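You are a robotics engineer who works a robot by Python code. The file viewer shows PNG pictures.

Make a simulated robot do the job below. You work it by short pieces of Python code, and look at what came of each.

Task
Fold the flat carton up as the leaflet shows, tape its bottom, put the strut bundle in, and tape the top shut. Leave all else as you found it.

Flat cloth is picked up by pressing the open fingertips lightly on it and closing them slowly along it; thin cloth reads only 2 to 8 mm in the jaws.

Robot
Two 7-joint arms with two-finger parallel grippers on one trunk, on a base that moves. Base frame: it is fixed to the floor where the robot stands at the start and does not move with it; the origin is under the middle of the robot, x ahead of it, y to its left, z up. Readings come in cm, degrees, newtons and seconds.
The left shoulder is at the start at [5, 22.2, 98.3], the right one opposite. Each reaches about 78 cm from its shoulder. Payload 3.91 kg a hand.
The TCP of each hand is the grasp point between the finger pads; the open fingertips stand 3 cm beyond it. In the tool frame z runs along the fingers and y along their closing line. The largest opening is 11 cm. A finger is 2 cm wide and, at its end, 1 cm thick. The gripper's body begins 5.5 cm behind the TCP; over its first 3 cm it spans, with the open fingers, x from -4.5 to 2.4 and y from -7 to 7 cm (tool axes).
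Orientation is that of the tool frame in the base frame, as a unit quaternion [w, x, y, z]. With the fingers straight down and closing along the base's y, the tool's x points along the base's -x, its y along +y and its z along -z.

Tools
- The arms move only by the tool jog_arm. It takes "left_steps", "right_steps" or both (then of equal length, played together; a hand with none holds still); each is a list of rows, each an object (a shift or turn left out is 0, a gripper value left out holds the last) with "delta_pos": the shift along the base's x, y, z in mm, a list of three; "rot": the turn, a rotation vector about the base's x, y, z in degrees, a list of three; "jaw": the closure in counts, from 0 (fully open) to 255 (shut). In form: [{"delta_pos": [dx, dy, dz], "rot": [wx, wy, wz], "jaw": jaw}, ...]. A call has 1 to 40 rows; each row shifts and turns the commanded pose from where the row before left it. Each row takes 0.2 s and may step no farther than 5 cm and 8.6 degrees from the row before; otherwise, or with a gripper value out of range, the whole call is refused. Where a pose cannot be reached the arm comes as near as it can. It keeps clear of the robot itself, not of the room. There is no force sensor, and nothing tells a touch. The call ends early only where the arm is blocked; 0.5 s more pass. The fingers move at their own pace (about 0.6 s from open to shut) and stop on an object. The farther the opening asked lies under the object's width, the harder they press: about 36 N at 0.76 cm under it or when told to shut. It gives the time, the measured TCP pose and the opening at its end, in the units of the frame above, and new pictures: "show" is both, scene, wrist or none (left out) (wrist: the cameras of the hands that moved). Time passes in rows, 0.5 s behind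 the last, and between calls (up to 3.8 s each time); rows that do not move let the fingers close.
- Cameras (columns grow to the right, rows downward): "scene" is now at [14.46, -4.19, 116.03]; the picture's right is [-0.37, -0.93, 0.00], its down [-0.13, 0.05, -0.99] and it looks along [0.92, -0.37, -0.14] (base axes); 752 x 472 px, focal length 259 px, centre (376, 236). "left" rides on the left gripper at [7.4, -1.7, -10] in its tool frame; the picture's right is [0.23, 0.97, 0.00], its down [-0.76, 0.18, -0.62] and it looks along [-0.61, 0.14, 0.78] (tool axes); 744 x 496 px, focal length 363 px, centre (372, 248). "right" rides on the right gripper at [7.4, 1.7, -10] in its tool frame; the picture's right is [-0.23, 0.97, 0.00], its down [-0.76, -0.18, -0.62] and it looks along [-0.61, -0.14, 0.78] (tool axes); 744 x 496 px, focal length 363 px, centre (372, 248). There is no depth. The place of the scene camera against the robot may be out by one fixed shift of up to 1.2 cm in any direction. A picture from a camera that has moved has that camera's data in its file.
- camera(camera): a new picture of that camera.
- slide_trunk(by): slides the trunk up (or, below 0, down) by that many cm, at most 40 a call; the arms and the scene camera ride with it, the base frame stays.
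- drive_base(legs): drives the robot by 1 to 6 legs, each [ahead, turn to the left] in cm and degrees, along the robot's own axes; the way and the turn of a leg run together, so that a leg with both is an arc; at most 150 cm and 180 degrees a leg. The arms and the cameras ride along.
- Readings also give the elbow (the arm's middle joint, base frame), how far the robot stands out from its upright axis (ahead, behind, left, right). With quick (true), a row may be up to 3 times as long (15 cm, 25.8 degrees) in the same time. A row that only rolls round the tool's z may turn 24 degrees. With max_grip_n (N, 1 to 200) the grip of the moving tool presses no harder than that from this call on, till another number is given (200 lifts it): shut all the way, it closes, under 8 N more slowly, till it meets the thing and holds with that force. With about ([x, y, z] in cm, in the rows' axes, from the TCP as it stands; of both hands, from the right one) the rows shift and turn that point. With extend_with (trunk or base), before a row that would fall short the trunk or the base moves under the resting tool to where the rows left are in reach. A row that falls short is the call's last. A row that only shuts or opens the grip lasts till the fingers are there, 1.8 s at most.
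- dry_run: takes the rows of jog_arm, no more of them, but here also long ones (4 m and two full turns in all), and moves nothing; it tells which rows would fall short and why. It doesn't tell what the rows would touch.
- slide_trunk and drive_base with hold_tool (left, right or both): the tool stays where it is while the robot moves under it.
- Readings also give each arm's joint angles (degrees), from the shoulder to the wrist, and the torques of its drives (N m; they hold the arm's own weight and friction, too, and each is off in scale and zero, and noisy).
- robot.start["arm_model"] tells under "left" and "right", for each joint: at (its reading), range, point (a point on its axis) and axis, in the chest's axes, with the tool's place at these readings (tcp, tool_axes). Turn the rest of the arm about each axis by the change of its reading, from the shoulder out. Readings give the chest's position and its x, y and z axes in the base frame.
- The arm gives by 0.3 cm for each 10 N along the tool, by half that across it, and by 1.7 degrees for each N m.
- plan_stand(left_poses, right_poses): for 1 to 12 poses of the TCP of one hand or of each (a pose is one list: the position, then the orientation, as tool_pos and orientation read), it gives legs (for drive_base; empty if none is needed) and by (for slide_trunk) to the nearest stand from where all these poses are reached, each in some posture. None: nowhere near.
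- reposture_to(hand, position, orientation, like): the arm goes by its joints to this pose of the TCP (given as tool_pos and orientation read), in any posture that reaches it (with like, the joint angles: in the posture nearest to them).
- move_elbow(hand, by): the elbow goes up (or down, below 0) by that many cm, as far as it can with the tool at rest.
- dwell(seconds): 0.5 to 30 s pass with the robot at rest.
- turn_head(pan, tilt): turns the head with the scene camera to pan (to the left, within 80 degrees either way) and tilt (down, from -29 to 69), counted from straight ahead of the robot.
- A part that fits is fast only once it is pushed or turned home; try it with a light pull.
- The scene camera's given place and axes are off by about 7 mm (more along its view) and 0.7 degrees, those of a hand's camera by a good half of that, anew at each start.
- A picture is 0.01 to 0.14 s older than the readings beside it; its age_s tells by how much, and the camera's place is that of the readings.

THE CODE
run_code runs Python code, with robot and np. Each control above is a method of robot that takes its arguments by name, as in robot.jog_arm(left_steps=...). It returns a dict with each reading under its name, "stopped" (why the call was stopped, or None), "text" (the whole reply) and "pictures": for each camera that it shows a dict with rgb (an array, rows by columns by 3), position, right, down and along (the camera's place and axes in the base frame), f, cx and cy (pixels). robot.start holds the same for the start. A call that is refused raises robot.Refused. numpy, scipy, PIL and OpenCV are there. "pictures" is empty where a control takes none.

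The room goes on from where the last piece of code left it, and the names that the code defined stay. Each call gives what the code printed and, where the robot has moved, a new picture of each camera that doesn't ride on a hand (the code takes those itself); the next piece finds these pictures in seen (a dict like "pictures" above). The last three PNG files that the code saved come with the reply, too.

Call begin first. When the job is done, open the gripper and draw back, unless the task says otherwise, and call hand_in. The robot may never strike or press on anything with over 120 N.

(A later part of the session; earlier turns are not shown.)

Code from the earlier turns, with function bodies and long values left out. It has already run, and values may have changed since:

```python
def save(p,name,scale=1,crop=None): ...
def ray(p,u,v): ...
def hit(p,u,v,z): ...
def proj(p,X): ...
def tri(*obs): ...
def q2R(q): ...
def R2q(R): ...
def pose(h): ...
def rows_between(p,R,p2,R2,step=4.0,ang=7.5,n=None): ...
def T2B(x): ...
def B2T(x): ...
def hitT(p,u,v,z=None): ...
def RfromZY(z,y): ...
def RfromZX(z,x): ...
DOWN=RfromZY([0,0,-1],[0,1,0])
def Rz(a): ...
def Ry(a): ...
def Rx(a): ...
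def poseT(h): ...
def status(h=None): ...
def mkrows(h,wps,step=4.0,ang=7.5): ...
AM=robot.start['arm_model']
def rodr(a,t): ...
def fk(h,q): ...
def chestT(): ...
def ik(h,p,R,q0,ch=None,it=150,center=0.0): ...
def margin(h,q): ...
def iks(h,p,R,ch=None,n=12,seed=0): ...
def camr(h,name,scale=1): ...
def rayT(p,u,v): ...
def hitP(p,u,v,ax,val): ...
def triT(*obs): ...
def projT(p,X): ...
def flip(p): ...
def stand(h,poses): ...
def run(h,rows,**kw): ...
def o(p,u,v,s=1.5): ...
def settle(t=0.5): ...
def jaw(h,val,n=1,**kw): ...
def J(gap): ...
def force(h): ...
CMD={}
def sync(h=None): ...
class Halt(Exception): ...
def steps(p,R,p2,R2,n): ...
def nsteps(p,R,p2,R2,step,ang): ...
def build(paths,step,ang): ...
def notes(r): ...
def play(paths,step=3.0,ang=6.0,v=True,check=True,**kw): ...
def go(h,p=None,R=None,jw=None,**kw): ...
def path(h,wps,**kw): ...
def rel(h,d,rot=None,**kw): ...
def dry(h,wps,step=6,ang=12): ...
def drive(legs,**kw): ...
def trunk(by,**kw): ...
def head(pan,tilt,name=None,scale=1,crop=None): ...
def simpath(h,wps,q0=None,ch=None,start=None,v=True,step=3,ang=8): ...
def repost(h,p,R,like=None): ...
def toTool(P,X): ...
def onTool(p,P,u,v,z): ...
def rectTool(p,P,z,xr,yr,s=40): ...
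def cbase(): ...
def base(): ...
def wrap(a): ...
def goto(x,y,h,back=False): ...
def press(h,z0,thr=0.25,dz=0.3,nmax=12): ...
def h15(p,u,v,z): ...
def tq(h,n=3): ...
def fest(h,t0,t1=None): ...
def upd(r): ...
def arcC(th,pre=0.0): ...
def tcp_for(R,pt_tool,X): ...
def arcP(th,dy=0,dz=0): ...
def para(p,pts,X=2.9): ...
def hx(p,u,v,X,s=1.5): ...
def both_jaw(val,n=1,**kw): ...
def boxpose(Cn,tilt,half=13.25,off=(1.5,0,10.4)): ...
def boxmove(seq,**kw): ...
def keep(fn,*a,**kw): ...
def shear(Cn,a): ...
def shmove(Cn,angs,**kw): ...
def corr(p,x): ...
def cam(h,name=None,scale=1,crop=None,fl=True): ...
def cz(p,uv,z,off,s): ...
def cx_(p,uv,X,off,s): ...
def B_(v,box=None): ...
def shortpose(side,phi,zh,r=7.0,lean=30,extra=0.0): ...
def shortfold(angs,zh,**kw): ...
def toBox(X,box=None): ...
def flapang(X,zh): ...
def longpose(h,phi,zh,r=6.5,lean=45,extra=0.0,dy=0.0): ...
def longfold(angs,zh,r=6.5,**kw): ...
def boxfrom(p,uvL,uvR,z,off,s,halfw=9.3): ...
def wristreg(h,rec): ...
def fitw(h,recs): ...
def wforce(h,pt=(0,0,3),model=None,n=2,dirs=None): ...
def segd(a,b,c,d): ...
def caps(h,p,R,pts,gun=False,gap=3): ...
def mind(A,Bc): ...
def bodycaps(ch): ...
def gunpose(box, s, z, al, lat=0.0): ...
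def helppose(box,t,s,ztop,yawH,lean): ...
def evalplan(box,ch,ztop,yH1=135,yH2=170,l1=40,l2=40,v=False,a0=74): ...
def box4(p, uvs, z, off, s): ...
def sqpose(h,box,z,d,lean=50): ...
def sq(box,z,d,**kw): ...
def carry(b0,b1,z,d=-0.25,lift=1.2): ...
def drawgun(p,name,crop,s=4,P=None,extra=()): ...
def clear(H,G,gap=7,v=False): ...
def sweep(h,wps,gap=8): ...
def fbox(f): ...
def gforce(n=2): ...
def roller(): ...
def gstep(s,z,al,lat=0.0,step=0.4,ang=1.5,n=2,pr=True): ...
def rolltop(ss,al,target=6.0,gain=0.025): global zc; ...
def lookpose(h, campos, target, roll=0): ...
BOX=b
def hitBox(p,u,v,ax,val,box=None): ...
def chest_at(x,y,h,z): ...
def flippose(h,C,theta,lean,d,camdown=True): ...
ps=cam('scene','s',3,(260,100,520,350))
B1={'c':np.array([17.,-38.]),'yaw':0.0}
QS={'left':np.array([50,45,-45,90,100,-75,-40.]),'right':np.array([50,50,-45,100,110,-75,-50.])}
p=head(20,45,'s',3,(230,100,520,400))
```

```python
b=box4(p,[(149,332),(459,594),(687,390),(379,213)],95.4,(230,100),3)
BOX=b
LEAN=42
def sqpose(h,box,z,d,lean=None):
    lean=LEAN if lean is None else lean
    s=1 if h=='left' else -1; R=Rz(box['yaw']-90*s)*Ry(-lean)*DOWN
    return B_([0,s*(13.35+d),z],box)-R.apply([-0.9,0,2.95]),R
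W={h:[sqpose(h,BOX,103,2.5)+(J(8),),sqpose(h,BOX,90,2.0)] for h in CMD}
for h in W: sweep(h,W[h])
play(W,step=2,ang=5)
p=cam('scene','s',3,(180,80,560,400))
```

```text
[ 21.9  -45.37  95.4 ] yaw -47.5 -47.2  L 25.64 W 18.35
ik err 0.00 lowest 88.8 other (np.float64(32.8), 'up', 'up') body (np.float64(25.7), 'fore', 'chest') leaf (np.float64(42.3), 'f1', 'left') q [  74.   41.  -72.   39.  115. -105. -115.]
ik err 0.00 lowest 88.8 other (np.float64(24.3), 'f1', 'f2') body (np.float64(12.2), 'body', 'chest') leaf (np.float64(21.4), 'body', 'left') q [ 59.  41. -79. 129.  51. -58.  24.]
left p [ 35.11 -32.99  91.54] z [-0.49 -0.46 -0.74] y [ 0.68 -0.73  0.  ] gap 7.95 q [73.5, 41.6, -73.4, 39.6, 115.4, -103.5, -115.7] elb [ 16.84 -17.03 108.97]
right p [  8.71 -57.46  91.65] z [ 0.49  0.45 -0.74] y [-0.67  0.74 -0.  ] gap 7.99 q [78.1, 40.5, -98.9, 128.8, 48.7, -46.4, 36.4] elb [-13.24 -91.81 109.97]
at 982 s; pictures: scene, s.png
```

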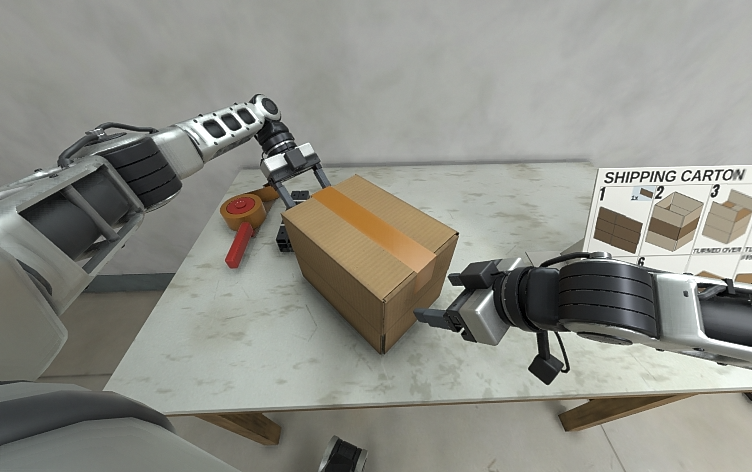

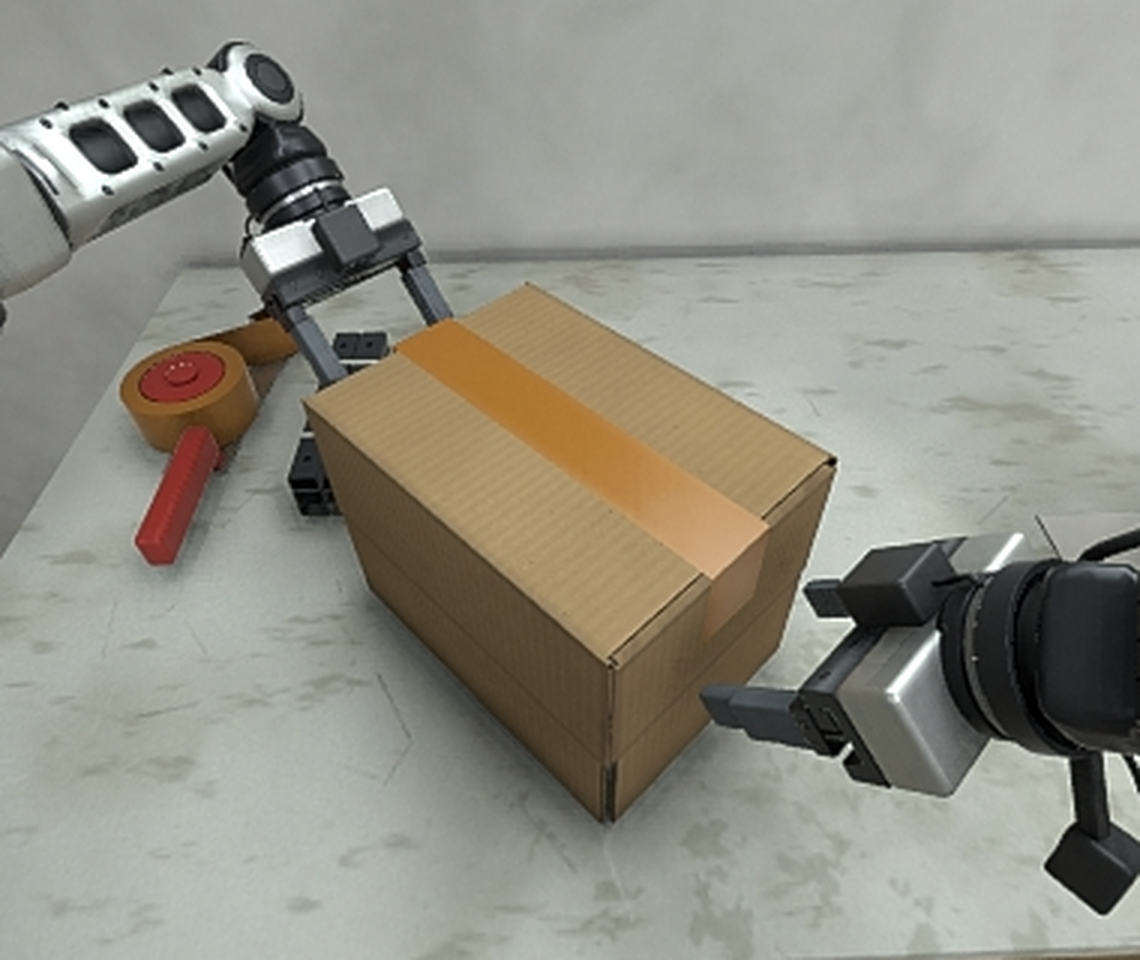

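```python
sq(BOX,90,0.8,step=0.5,v=False)
T1={h:tq(h) for h in CMD}
def fB(f,box=None): return np.round(Rz(-(box or BOX)['yaw']).apply(f),1)
for d in [0.4,0.1,-0.1,-0.25]:
    sq(BOX,90,d,step=0.3,v=False); settle()
    print(d,[fB(fest(h,T1[h])) for h in CMD],[np.round(toBox(poseT(h)[0])-toBox(CMD[h][0]),2) for h in CMD])
```

```text
0.4 [array([-0.1, -0.3, -0.2]), array([ 0. ,  0.9, -0.8])] [array([-0.12, -0.02, -0.02]), array([-0.03,  0.14, -0.06])]
0.1 [array([ 0.1,  3.5, -0.1]), array([-0. , -3.2,  0.1])] [array([-0.1 ,  0.15,  0.04]), array([-0.13,  0.01, -0.15])]
-0.1 [array([ 0.1,  7.2, -0.5]), array([ 0.8, -8.3, -0.2])] [array([-0.06,  0.38,  0.01]), array([-0.14, -0.16, -0.19])]
-0.25 [array([ 0.2, 11.5, -0.1]), array([  1.1, -12.6,   0.5])] [array([-0.36,  0.4 ,  0.13]), array([-0.16, -0.28, -0.19])]
at 991 s; pictures: scene
```

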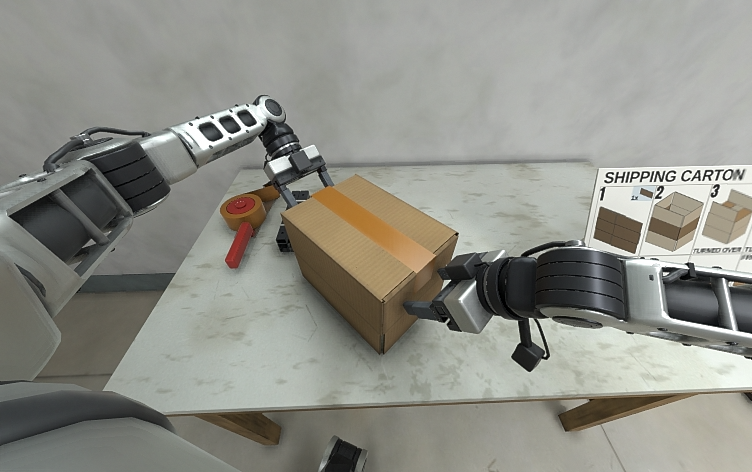

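```python
B1={'c':np.array([17.,-37.5]),'yaw':0.0}
carry(BOX,B1,90,d=-0.15)
BOX=B1
status()
p=cam('scene','s',3,(130,100,500,420))
```

```text
left p [ 16.86 -21.38  91.59] z [ 0.01 -0.67 -0.74] y [1.   0.01 0.01] gap 7.95 q [53.8, 107.1, -82.1, 117.1, 135.9, -46.8, -86.4] elb [ -5.52   3.81 119.8 ]
right p [ 17.24 -53.5   91.65] z [ 0.    0.66 -0.75] y [-1. -0. -0.] gap 7.99 q [77.3, 19.2, -90.1, 84.0, 113.0, -58.3, -58.5] elb [ -4.95 -84.11 108.92]
left p [ 17.11 -20.36  91.42] z [ 0.01 -0.67 -0.74] y [1. 0. 0.] gap 7.95 q [54.3, 107.8, -83.2, 115.5, 137.9, -48.0, -89.4] elb [ -5.6    3.48 119.66]
right p [ 17.17 -54.53  91.59] z [-0.    0.67 -0.74] y [-1. -0. -0.] gap 7.99 q [76.9, 20.6, -89.5, 84.2, 113.6, -59.2, -59.9] elb [ -5.78 -84.83 109.13]
at 1003 s; pictures: scene, s.png
```

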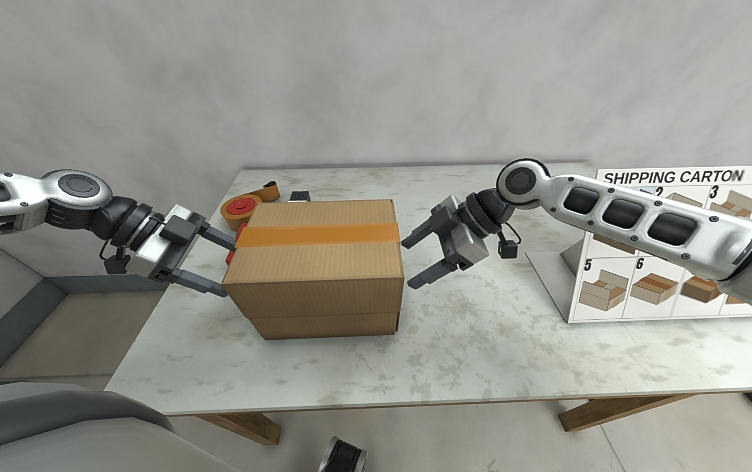

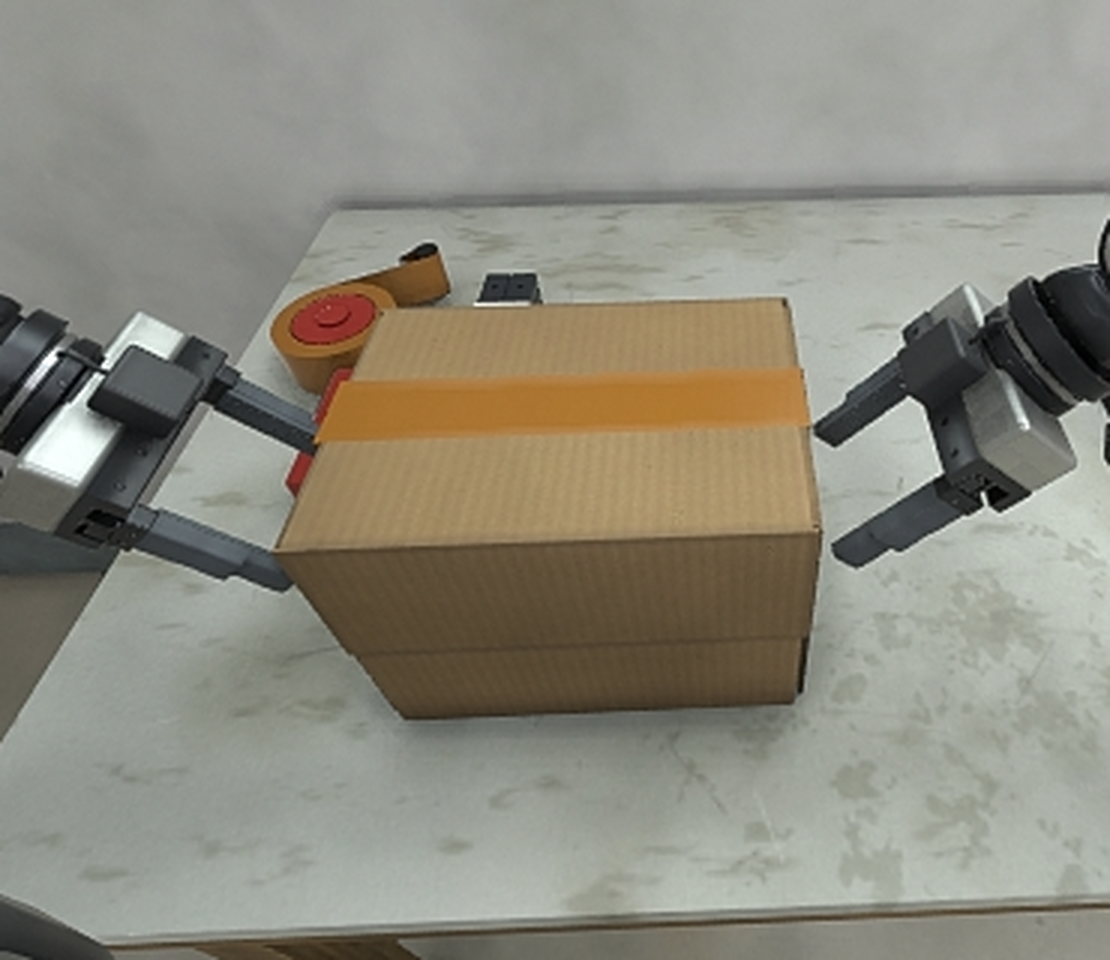

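```python
sq(BOX,91,3.5,step=1,v=False)
c=keep(drive,[[0,22]])
p=head(5,45,'s',3,(200,100,520,400))
def flippose(h,C,theta,lean,d):
    s=1 if h=='left' else -1
    R=Ry(theta)*Rz(-90*s)*Ry(-lean)*DOWN
    a=np.radians(90-lean)
    tip=np.array(C,float)+[0,s*(13.35+d+0.9*abs(np.sin(a))),0]
    return tip-R.apply([0,0,2.95]),R
C0=np.array([17,-37.5,87.3])
seq=[(0,87.3,74,2),(0,87.3,74,0),(0,96,78,0)]+[(t,96,78+t/180*26,0) for t in range(20,181,20)]+[(180,84,106,0),(180,84,106,2)]
for h in CMD:
    W=[flippose(h,[17,-37.5,z],t,l,d) for t,z,l,d in seq]; sweep(h,W); simpath(h,W)
```

```text
base T -24.3 -44.1 head -0.4 chest z 114.6
left drift [ 0.1  -0.01  0.05]
right drift [-0.08 -0.02  0.01]
ik err 0.00 lowest 80.7 other (np.float64(30.0), 'f1', 'f1') body (np.float64(22.6), 'fore', 'chest') leaf (np.float64(60.6), 'f1', 'left') q [ 14.  43. -13.  76. 119. -88.  86.]
[ 17.   -19.07  88.11] err 0.00 [ 15.  46. -12.  82. 121. -87. -89.] elb [-12.  -1.  95.]
[ 17.   -21.07  88.11] err 0.00 [ 14.  43. -11.  84. 118. -86. -87.] elb [-12.  -2.  94.]
[ 17.   -21.08  96.61] err 0.00 [ 16.  44.  -4.  93. 123. -88. -74.] elb [-11.  -1.  95.]
[ 17.16 -21.09  96.44] err 0.00 [ 18.  43.  -6.  88. 126. -91. -57.] elb [-10.  -2.  94.]
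[ 17.21 -21.12  96.24] err 0.00 [ 18.  41.  -6.  86. 127. -93. -39.] elb [-10.  -3.  94.]
[ 17.15 -21.15  96.09] err 0.00 [ 17.  39.  -3.  85. 128. -93. -19.] elb [-10.  -3.  93.]
[ 17.02 -21.19  96.  ] err 0.00 [ 14.  37.  -0.  87. 127. -92.   1.] elb [-11.  -4.  92.]
[ 16.88 -21.16  96.02] err 0.00 [ 11.  36.   3.  90. 125. -90.  23.] elb [-12.  -4.  91.]
[ 16.76 -21.13  96.14] err 0.00 [ 10.  37.   4.  93. 123. -88.  44.] elb [-13.  -4.  91.]
[ 16.73 -21.1   96.32] err 0.00 [ 10.  39.   3.  95. 122. -86.  66.] elb [-13.  -3.  92.]
[ 16.81 -21.08  96.53] err 0.00 [ 12.  43.  -0.  95. 122. -85.  86.] elb [-13.  -2.  94.]
[ 17.   -21.07  96.71] err 0.00 [ 17.  48.  -7.  93. 124. -86. 105.] elb [-11.  -0.  96.]
[ 17.   -21.07  84.81] err 0.00 [ 14.  41. -14.  79. 117. -86.  88.] elb [-12.  -3.  93.]
[ 17.   -19.07  84.81] err 0.00 [ 14.  43. -13.  76. 119. -88.  86.] elb [-12.  -2.  94.]
ik err 0.00 lowest 80.7 other (np.float64(30.0), 'f2', 'f1') body (np.float64(20.3), 'fore', 'chest') leaf (np.float64(6.3), 'fore', 'left') q [ 16.  32. -22.  89. 108. -74.  97.]
[ 17.   -55.93  88.11] err 0.00 [ 20.  40. -29.  94. 115. -68. -80.] elb [-10. -85.  93.]
[ 17.   -53.93  88.11] err 0.00 [ 19.  35. -26.  95. 109. -69. -76.] elb [-10. -83.  92.]
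[ 17.   -53.92  96.61] err 0.00 [ 21.  33. -18. 103. 109. -73. -64.] elb [ -9. -82.  92.]
[ 17.16 -53.91  96.44] err 0.00 [ 21.  31. -17.  99. 113. -77. -48.] elb [ -8. -81.  91.]
[ 17.21 -53.88  96.24] err 0.00 [ 20.  28. -16.  97. 115. -79. -30.] elb [ -8. -80.  91.]
[ 17.15 -53.85  96.09] err 0.00 [ 18.  26. -13.  96. 115. -79. -12.] elb [ -9. -79.  90.]
[ 17.02 -53.81  96.  ] err 0.00 [ 16.  25. -11.  98. 114. -77.   8.] elb [-10. -79.  89.]
[ 16.88 -53.84  96.02] err 0.00 [ 13.  25. -10. 101. 112. -75.  29.] elb [-11. -79.  89.]
[ 16.76 -53.87  96.14] err 0.00 [ 13.  26. -10. 104. 109. -72.  52.] elb [-12. -79.  89.]
[ 16.73 -53.9   96.32] err 0.00 [ 14.  29. -11. 106. 108. -71.  75.] elb [-11. -80.  89.]
[ 16.81 -53.92  96.53] err 0.00 [ 17.  32. -15. 106. 107. -70.  97.] elb [-10. -82.  91.]
[ 17.   -53.93  96.71] err 0.00 [ 23.  37. -22. 104. 111. -70. 117.] elb [ -8. -84.  93.]
[ 17.   -53.93  84.81] err 0.00 [ 16.  31. -24.  90. 107. -72.  99.] elb [-10. -81.  90.]
[ 17.   -55.93  84.81] err 0.00 [ 16.  32. -22.  89. 108. -74.  97.] elb [-11. -82.  91.]
at 1010 s; pictures: scene, s.png
```

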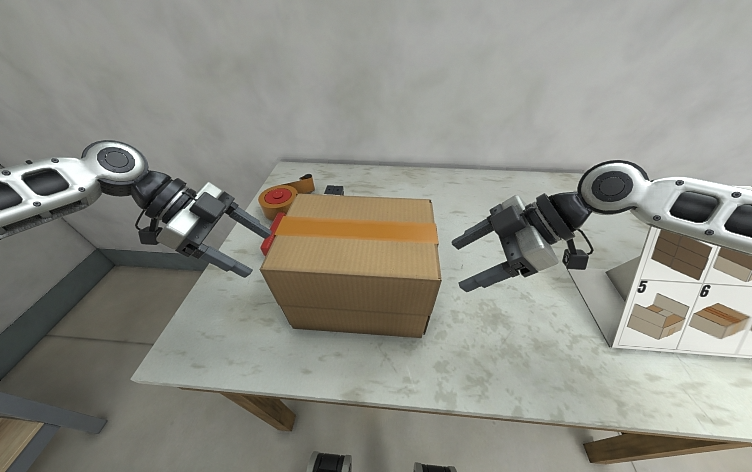

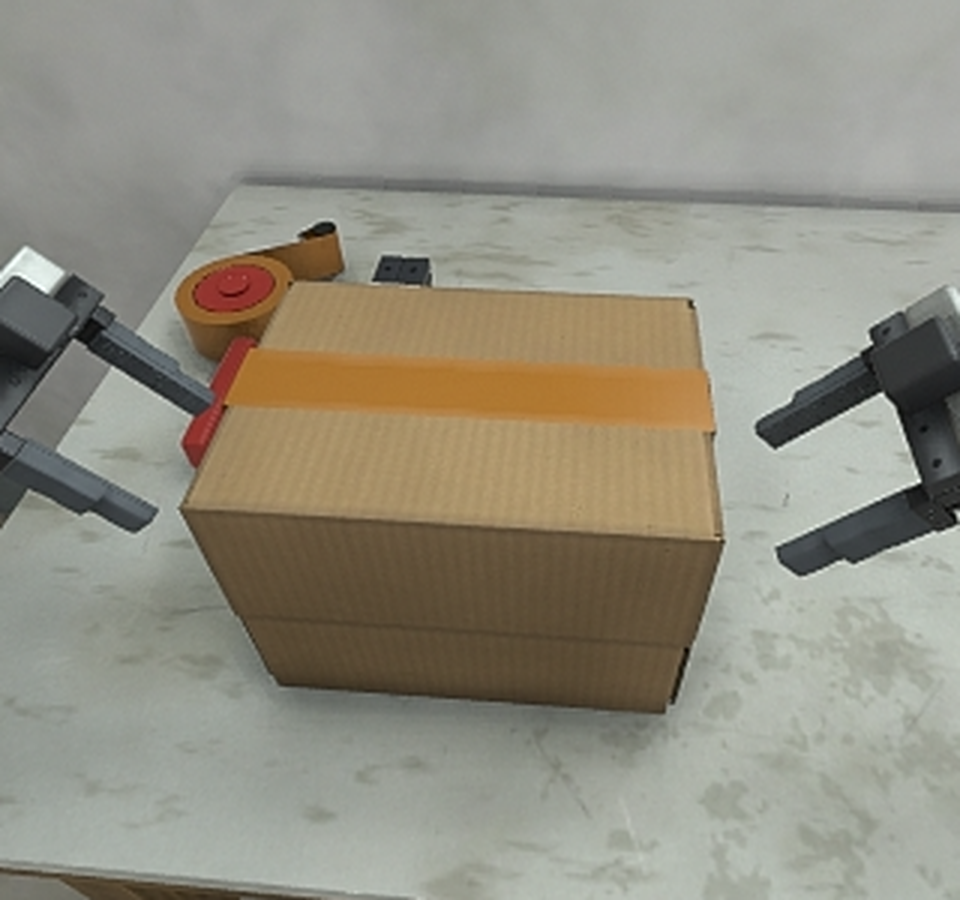

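```python
b=box4(p,[(181,508),(724,540),(695,300),(288,281)],95.4,(200,100),3)
CX,CY=b['c']
def fl(t,z,l,d,**kw): return play({h:[flippose(h,[CX,CY,z],t,l,d)] for h in CMD},**kw)
fl(0,87.3,74,2,step=1,ang=3)
fl(0,87.3,74,0.8,step=0.5,v=False)
T1={h:tq(h) for h in CMD}
for d in [0.4,0.1,-0.1,-0.25]:
    fl(0,87.3,74,d,step=0.3,v=False); settle()
    F=[np.round(fest(h,T1[h]),1) for h in CMD]
    print(d,F,[np.round(poseT(h)[0]-CMD[h][0],2) for h in CMD])
    if F[0][1]>10: break
p=cam('scene','s',2)
```

```text
[ 19.34 -37.61  95.4 ] yaw -0.1 0.4  L 26.03 W 18.32
left p [ 19.4  -19.09  88.13] z [ 0.   -0.96 -0.27] y [ 1. -0.  0.] gap 7.95 q [42.3, 60.7, -61.7, 75.7, 150.8, -73.0, -105.9] elb [ -7.3    2.98 103.25]
right p [ 19.47 -56.17  88.3 ] z [ 0.    0.96 -0.28] y [-1.  0. -0.] gap 7.99 q [47.4, 51.6, -69.5, 88.0, 145.5, -53.1, -96.8] elb [ -4.5  -88.75 101.49]
0.4 [array([-0.2,  0.6,  0.3]), array([ 0.1, -0.1,  0. ])] [array([-0.2 , -0.04, -0.12]), array([0.2 , 0.03, 0.08])]
0.1 [array([-0.1,  1.1,  0.4]), array([-0.1, -1.6,  0.1])] [array([-0.06, -0.04,  0.06]), array([ 0.03,  0.11, -0.  ])]
-0.1 [array([0. , 3.8, 0.2]), array([-1.9, -6. ,  1.1])] [array([-0.03,  0.15,  0.06]), array([ 0.13, -0.16,  0.04])]
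-0.25 [array([0.1, 6.6, 0.1]), array([-1.5, -8.2,  1.4])] [array([ 0.02,  0.45, -0.03]), array([ 0.14, -0.3 ,  0.04])]
at 1021 s; pictures: scene, s.png
```

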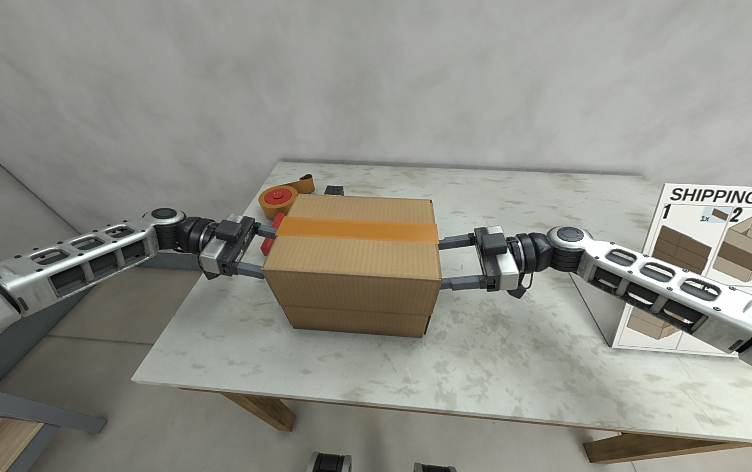

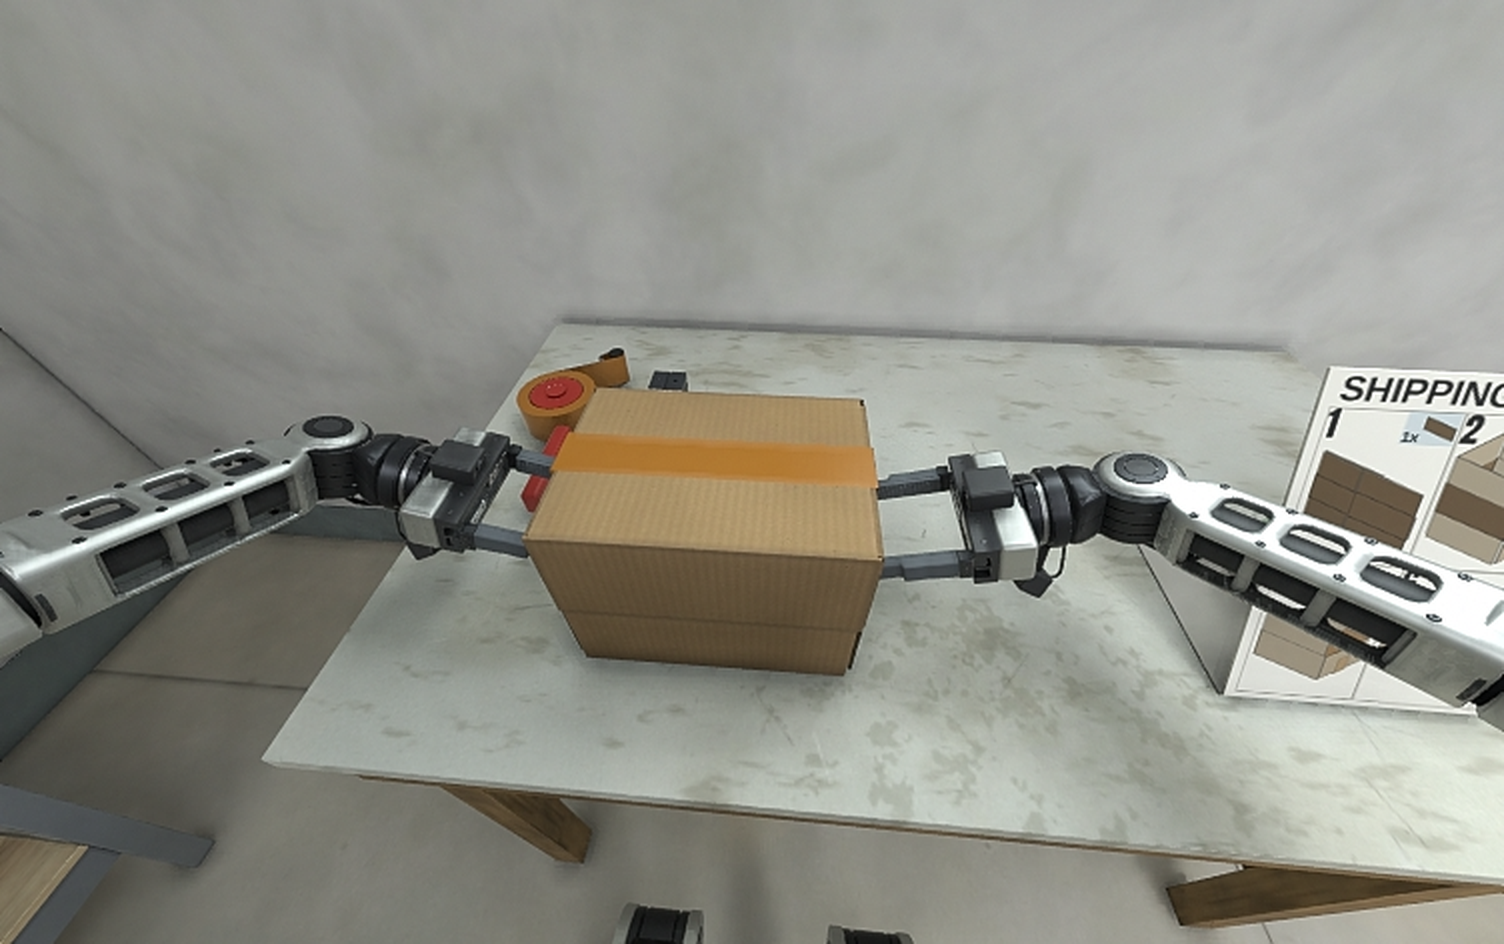

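```python
print(hitT(p,262/2,762/2), hitT(p,558/2,320/2))
for uv in [(527,540),(881,560),(864,401),(594,388)]: print(hitT(p,uv[0]/2,uv[1]/2,95.4))
for uv in [(587,656),(843,675)]: print(hitT(p,uv[0]/2,uv[1]/2))
for h in CMD:
    P=poseT(h)
    for y in (-4.5,4.5): print(h,np.round(2*projT(p,P[0]+P[1].apply([0,y,0]))))
print(AM['left']['_rg'])
pr_=cam('right','r'); pl_=cam('left','l')
```

```text
[-0.99  0.39 75.93] [75.37  0.62 75.93]
[ 10.13 -25.18  95.4 ]
[ 10.25 -50.53  95.4 ]
[ 28.38 -50.7   95.4 ]
[ 28.59 -24.65  95.4 ]
[ 10.52 -24.91  75.93]
[ 10.5  -50.23  75.93]
left [527. 545.]
left [561. 473.]
right [891. 489.]
right [903. 566.]
[[ -66.  170.]
 [ -23.  147.]
 [-147.  147.]
 [   2.  144.]
 [-164.  164.]
 [-115.  115.]
 [-172.  172.]]
at 1021 s; pictures: r.png, l.png
```

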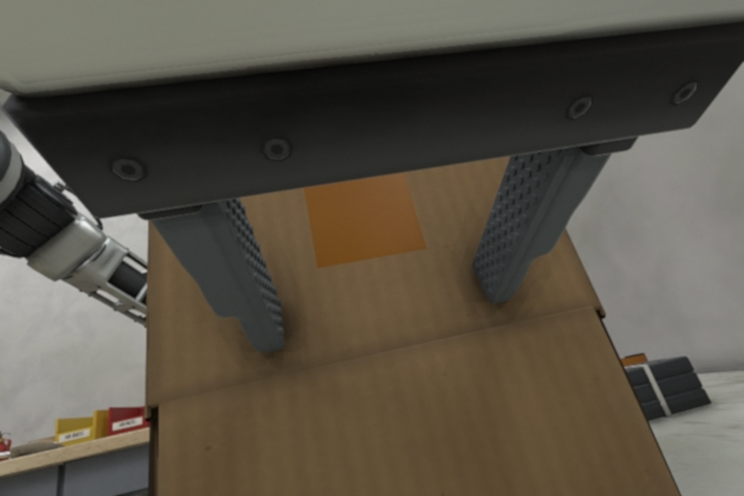

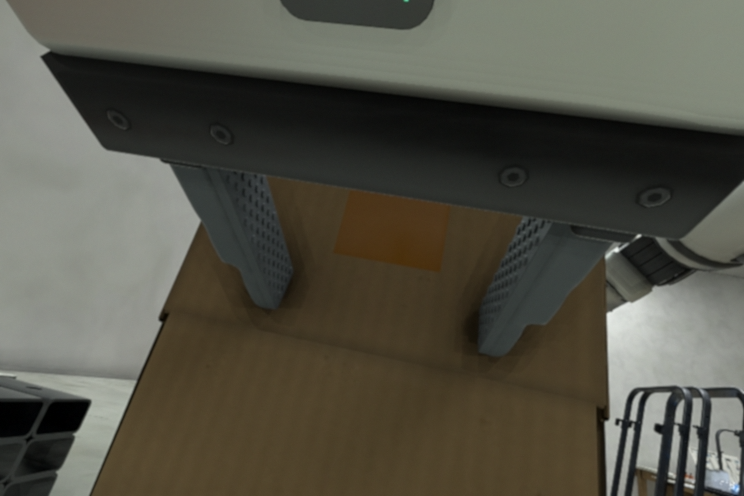

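```python
DQ=-0.45
fl(0,87.3,74,DQ,step=0.3,v=False); settle(); print([np.round(fest(h,T1[h]),1) for h in CMD])
CX0=CX
def flseq(seq,**kw): return play({h:[flippose(h,[x,CY,z],t,l,DQ) for t,x,z,l in seq] for h in CMD},**kw)
flseq([(0,CX,90,75),(0,18.5,96,78)],step=0.8,ang=2); settle()
def sqz(): return np.round((poseT('left')[0][1]-CMD['left'][0][1])-(poseT('right')[0][1]-CMD['right'][0][1]),2)
print('deflection',sqz())
p=cam('scene','s0',3,(200,100,520,400))
flseq([(t,18.5,96,78+t/180*26) for t in (15,30,45)],step=0.8,ang=3.1); settle(); print('deflection',sqz())
p=cam('scene','s',3,(200,100,520,400)); pr_=cam('right','r')
```

```text
[array([-0.2, 10.5,  0.1]), array([ -2.3, -12.8,   2. ])]
left p [ 18.46 -21.05  96.68] z [-0.   -0.98 -0.21] y [ 1. -0. -0.] gap 7.95 q [41.7, 66.0, -52.7, 89.0, 152.2, -70.3, -94.5] elb [ -9.13   4.58 105.24]
right p [ 18.67 -54.13  96.67] z [-0.    0.98 -0.21] y [-1. -0. -0.] gap 8.0 q [49.2, 54.0, -62.2, 98.9, 143.3, -50.9, -84.0] elb [ -4.59 -89.11 103.08]
deflection 1.13
left p [ 18.65 -21.26  96.01] z [-0.06 -1.   -0.07] y [ 0.71  0.   -0.71] gap 7.95 q [31.1, 55.7, -36.0, 81.5, 148.2, -81.3, -48.3] elb [ -8.21   1.83 100.76]
right p [ 18.89 -54.19  96.26] z [-0.06  1.   -0.07] y [-0.71  0.    0.71] gap 8.0 q [40.7, 47.9, -52.6, 91.8, 146.1, -60.2, -45.0] elb [ -4.91 -87.37  99.32]
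deflection 1.07
at 1029 s; pictures: scene, s0.png, s.png, r.png
```

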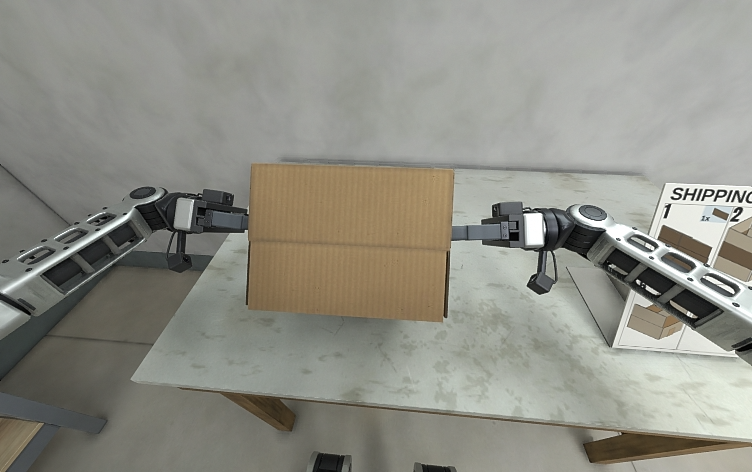

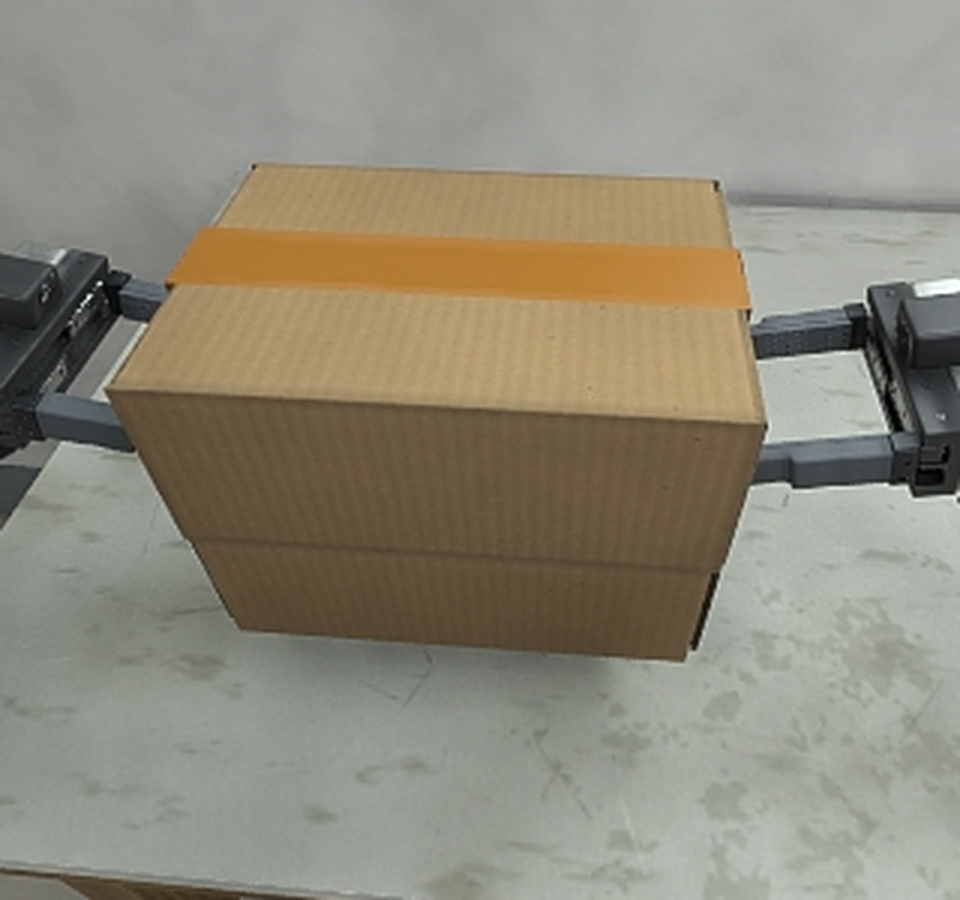

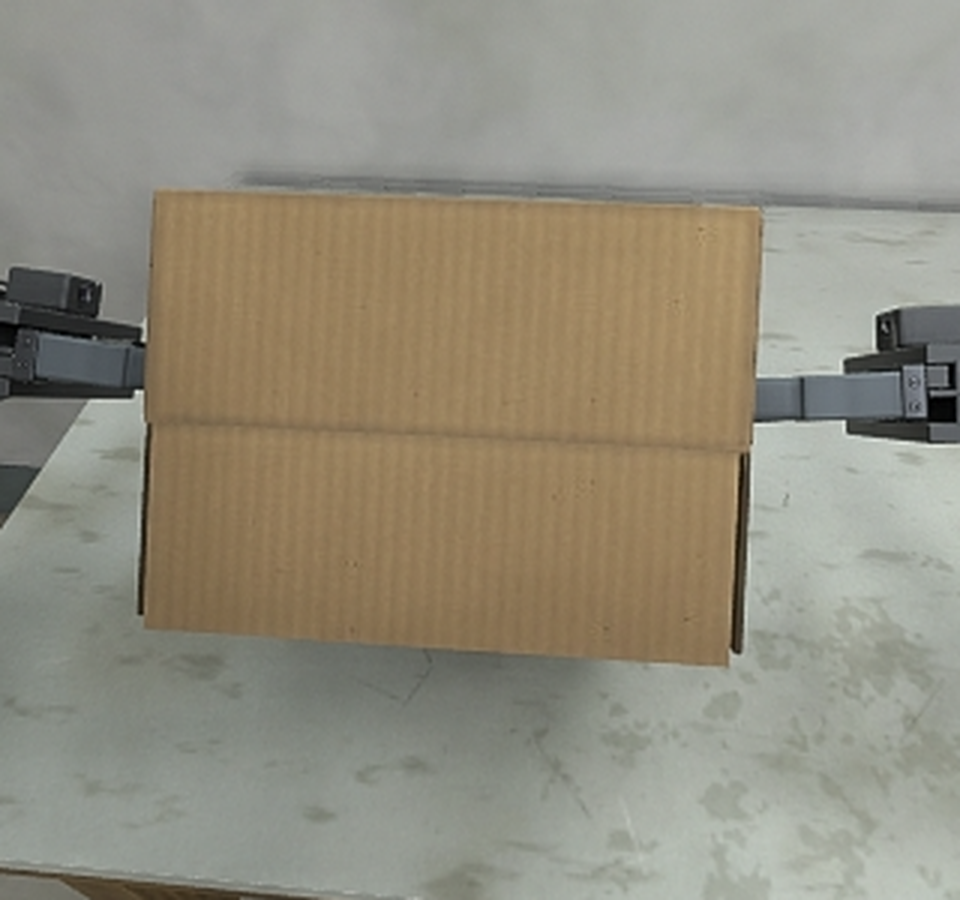

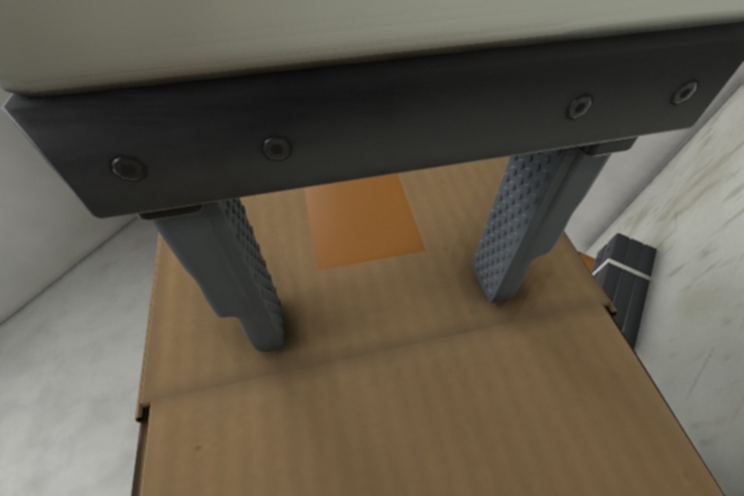

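```python
flseq([(t,18.5,96,78+t/180*26) for t in (60,75,90,105)],step=0.8,ang=3.1); settle(); d_=sqz(); print('deflection',d_)
p=cam('scene','s0',3,(200,100,520,400))
if d_>0.6:
    flseq([(t,18.5,96,78+t/180*26) for t in (120,135,150,165,180)],step=0.8,ang=3.1); settle(); print('deflection',sqz())
p=cam('scene','s',3,(200,100,520,400)); pr_=cam('right','r')
```

```text
left p [ 18.34 -21.33  96.  ] z [ 0.05 -1.   -0.01] y [-0.26 -0.   -0.97] gap 7.95 q [20.2, 54.5, -24.7, 86.7, 146.9, -75.3, 12.9] elb [-11.12   1.65  98.73]
right p [ 18.56 -54.02  96.03] z [ 0.06  1.   -0.02] y [0.26 0.   0.97] gap 8.0 q [31.5, 48.2, -44.6, 97.2, 143.7, -53.2, 15.9] elb [ -7.26 -87.28  97.82]
deflection 0.9
left p [ 18.57 -21.23  96.7 ] z [ 0.01 -0.97 -0.24] y [-1. -0. -0.] gap 7.95 q [33.4, 62.9, -39.2, 90.2, 143.7, -72.3, 91.8] elb [ -9.9    3.9  102.78]
right p [ 18.57 -54.05  96.79] z [-0.    0.97 -0.25] y [1. 0. 0.] gap 8.01 q [53.9, 55.5, -67.5, 99.7, 144.5, -49.6, 95.9] elb [ -4.15 -89.88 104.43]
deflection 0.87
at 1040 s; pictures: scene, s0.png, s.png, r.png
```

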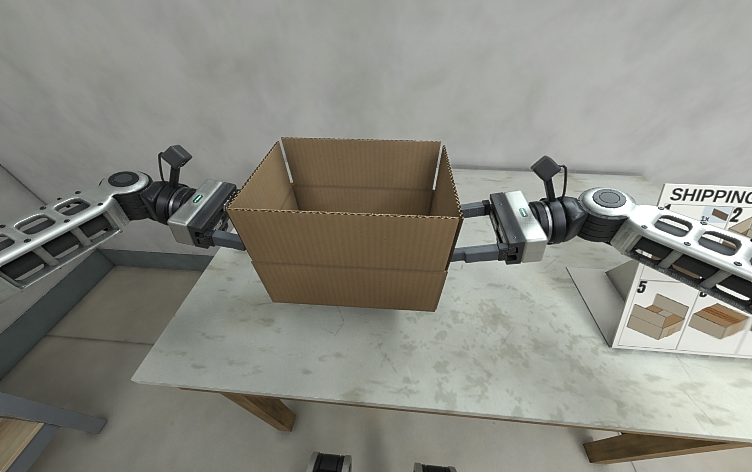

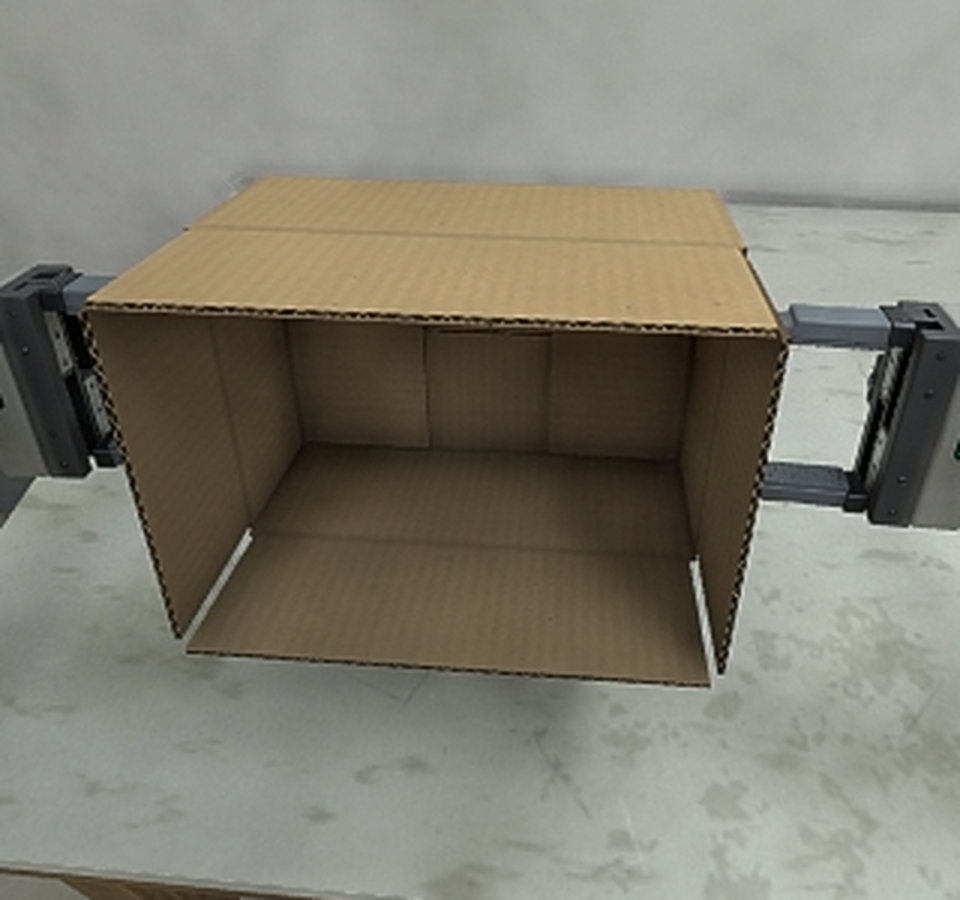

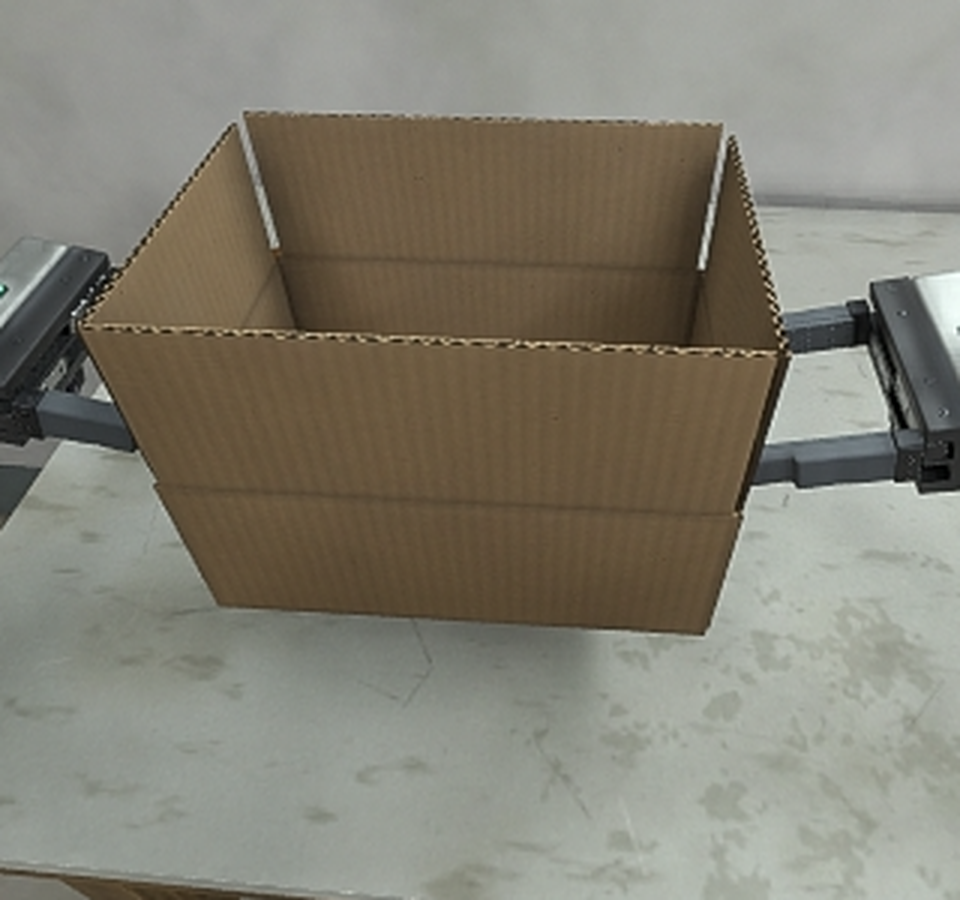

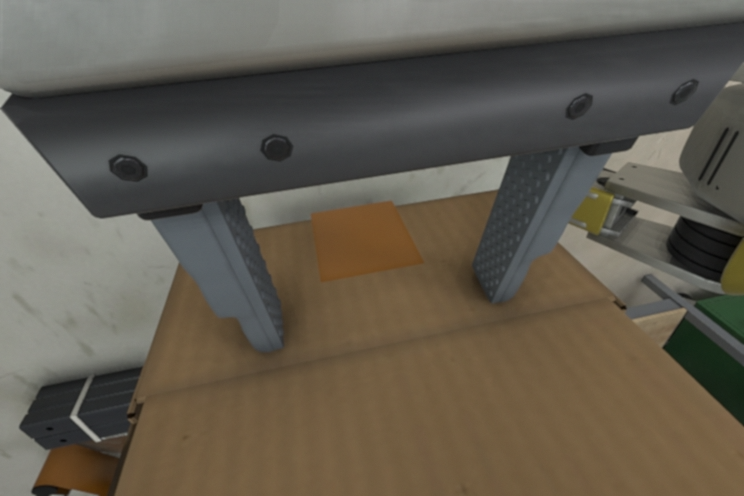

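```python
CY=-39.0
flseq([(180,18.0,90,105),(180,18.0,85.5,106)],step=0.8,ang=2); settle()
T1={h:tq(h) for h in CMD}
for z in (85.0,84.6,84.3,84.1,83.9,83.7):
    flseq([(180,18.0,z,106)],step=0.3,v=False); settle()
    F=[np.round(fest(h,T1[h]),1) for h in CMD]; print(z,F,sqz())
    if F[0][2]+F[1][2]>3.0: break
p=cam('scene','s',2)
```

```text
left p [ 18.   -22.46  86.32] z [ 0.   -0.96 -0.28] y [-1. -0.  0.] gap 7.95 q [27.4, 54.9, -42.7, 81.2, 137.6, -71.1, 81.3] elb [-9.35  1.43 99.41]
right p [ 18.02 -55.59  86.25] z [-0.01  0.96 -0.28] y [ 1.    0.01 -0.  ] gap 8.01 q [43.8, 51.0, -68.7, 88.4, 144.2, -52.1, 81.7] elb [ -5.22 -88.23 100.69]
85.0 [array([ 0. , -1. , -0.2]), array([0.3, 0.8, 0. ])] 1.04
84.6 [array([ 0.1, -0.5,  0. ]), array([ 0.6,  0.6, -0.1])] 1.05
84.3 [array([ 0.1, -0.6,  0.6]), array([0.9, 1.5, 0.1])] 1.08
84.1 [array([-0.2,  0.4,  1.8]), array([-0.2, -0.7,  1.7])] 1.11
at 1051 s; pictures: scene, s.png
```

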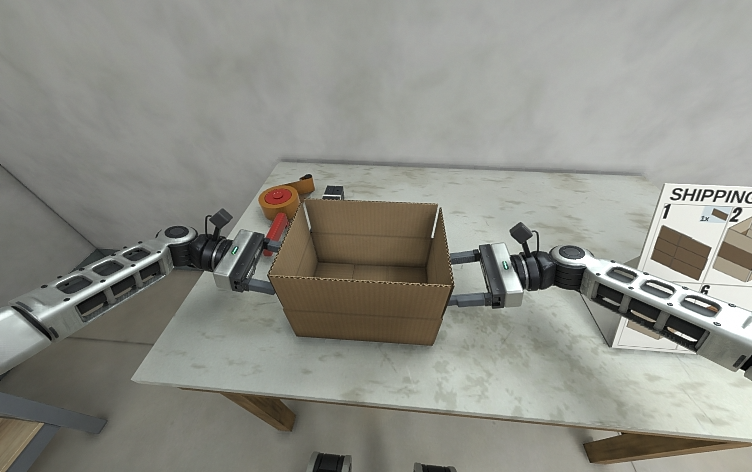

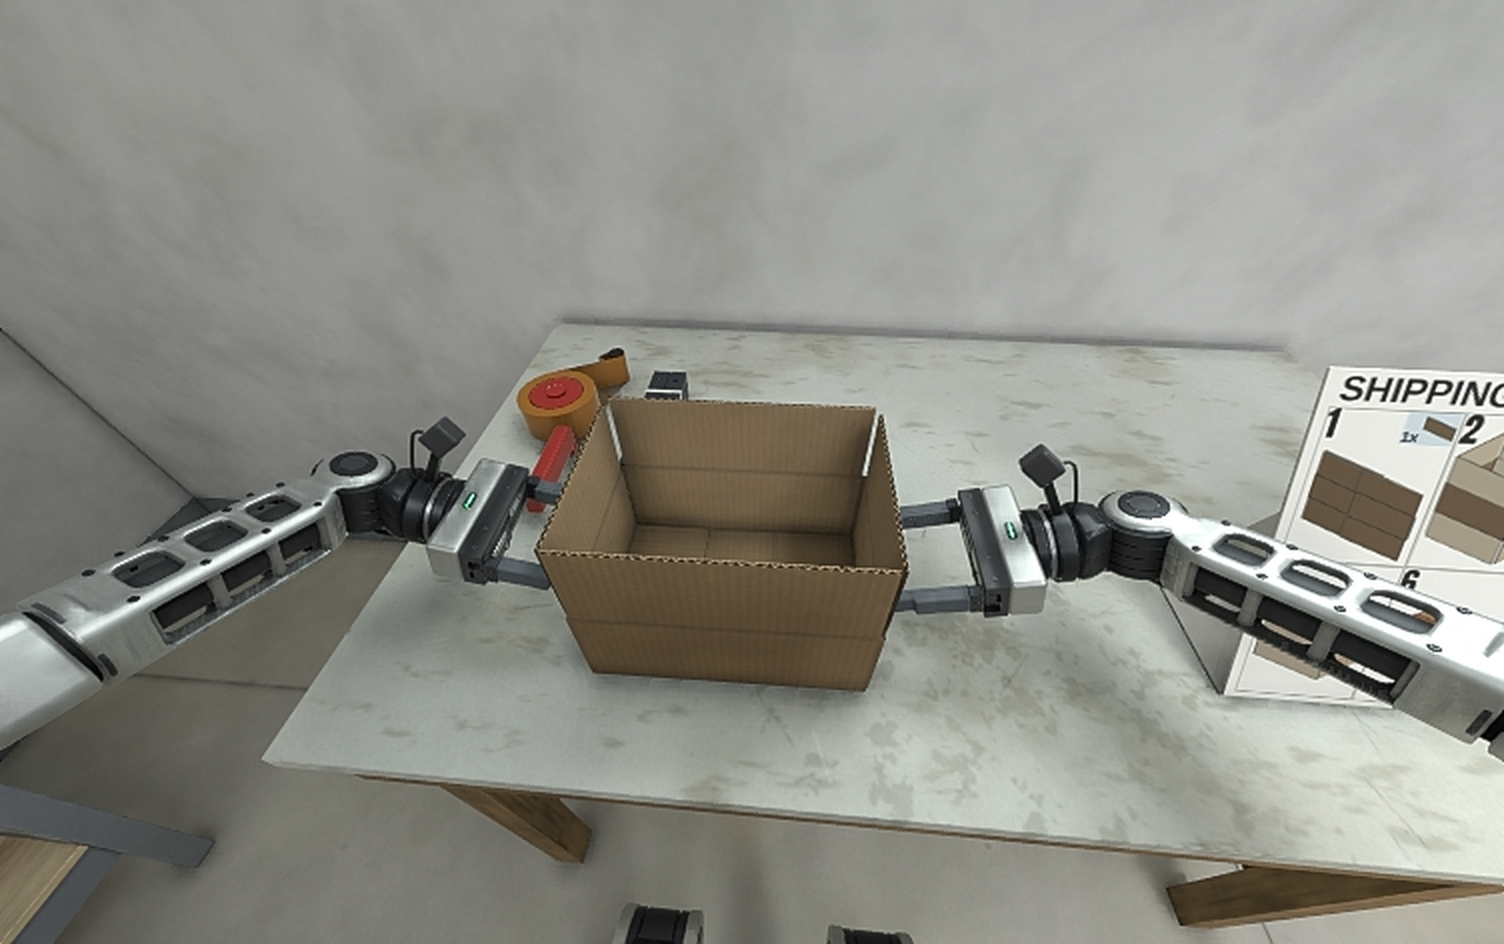

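```python
CX=18.0
fl(180,84.15,106,2.5,step=0.4,v=False)
fl(180,96,112,4,step=1.5,v=False)
W={'left':[(np.array([18,-16,104.]),Rz(90)*Ry(25)*DOWN),(np.array([20,-16,104.]),Rz(45)*Ry(-10)*DOWN),(np.array([22,-16,104.]),Rz(0)*Ry(-10)*DOWN)],
   'right':[(np.array([16,-62,106.]),Rz(-90)*Ry(25)*DOWN),(np.array([14,-64,108.]),Rz(-20)*Ry(-20)*DOWN),(np.array([12,-66,110.]),Rz(60)*Ry(-30)*DOWN)]}
for h in W: print(np.round(CMD[h][1].as_matrix(),2), np.round(W[h][0][1].as_matrix(),2)); sweep(h,W[h])
p=cam('scene','s',3,(200,100,520,400))
```

```text
[[-0.   -1.    0.  ]
 [-0.37 -0.   -0.93]
 [ 0.93 -0.   -0.37]] [[-0.   -1.   -0.  ]
 [-0.91  0.   -0.42]
 [ 0.42  0.   -0.91]]
ik err 0.00 lowest 96.0 other (np.float64(32.8), 'up', 'up') body (np.float64(24.4), 'cam', 'chest') leaf (np.float64(60.3), 'cam', 'left') q [104.  60. -92. 104.  92. -91.  44.]
[[-0.    1.    0.  ]
 [ 0.37 -0.    0.93]
 [ 0.93  0.   -0.37]] [[-0.    1.   -0.  ]
 [ 0.91  0.    0.42]
 [ 0.42  0.   -0.91]]
ik err 0.00 lowest 96.3 other (np.float64(32.8), 'up', 'up') body (np.float64(13.4), 'cam', 'chest') leaf (np.float64(8.6), 'fore', 'left') q [ 96.  75. -70. 126. 110. -80.  -6.]
at 1055 s; pictures: scene, s.png
```

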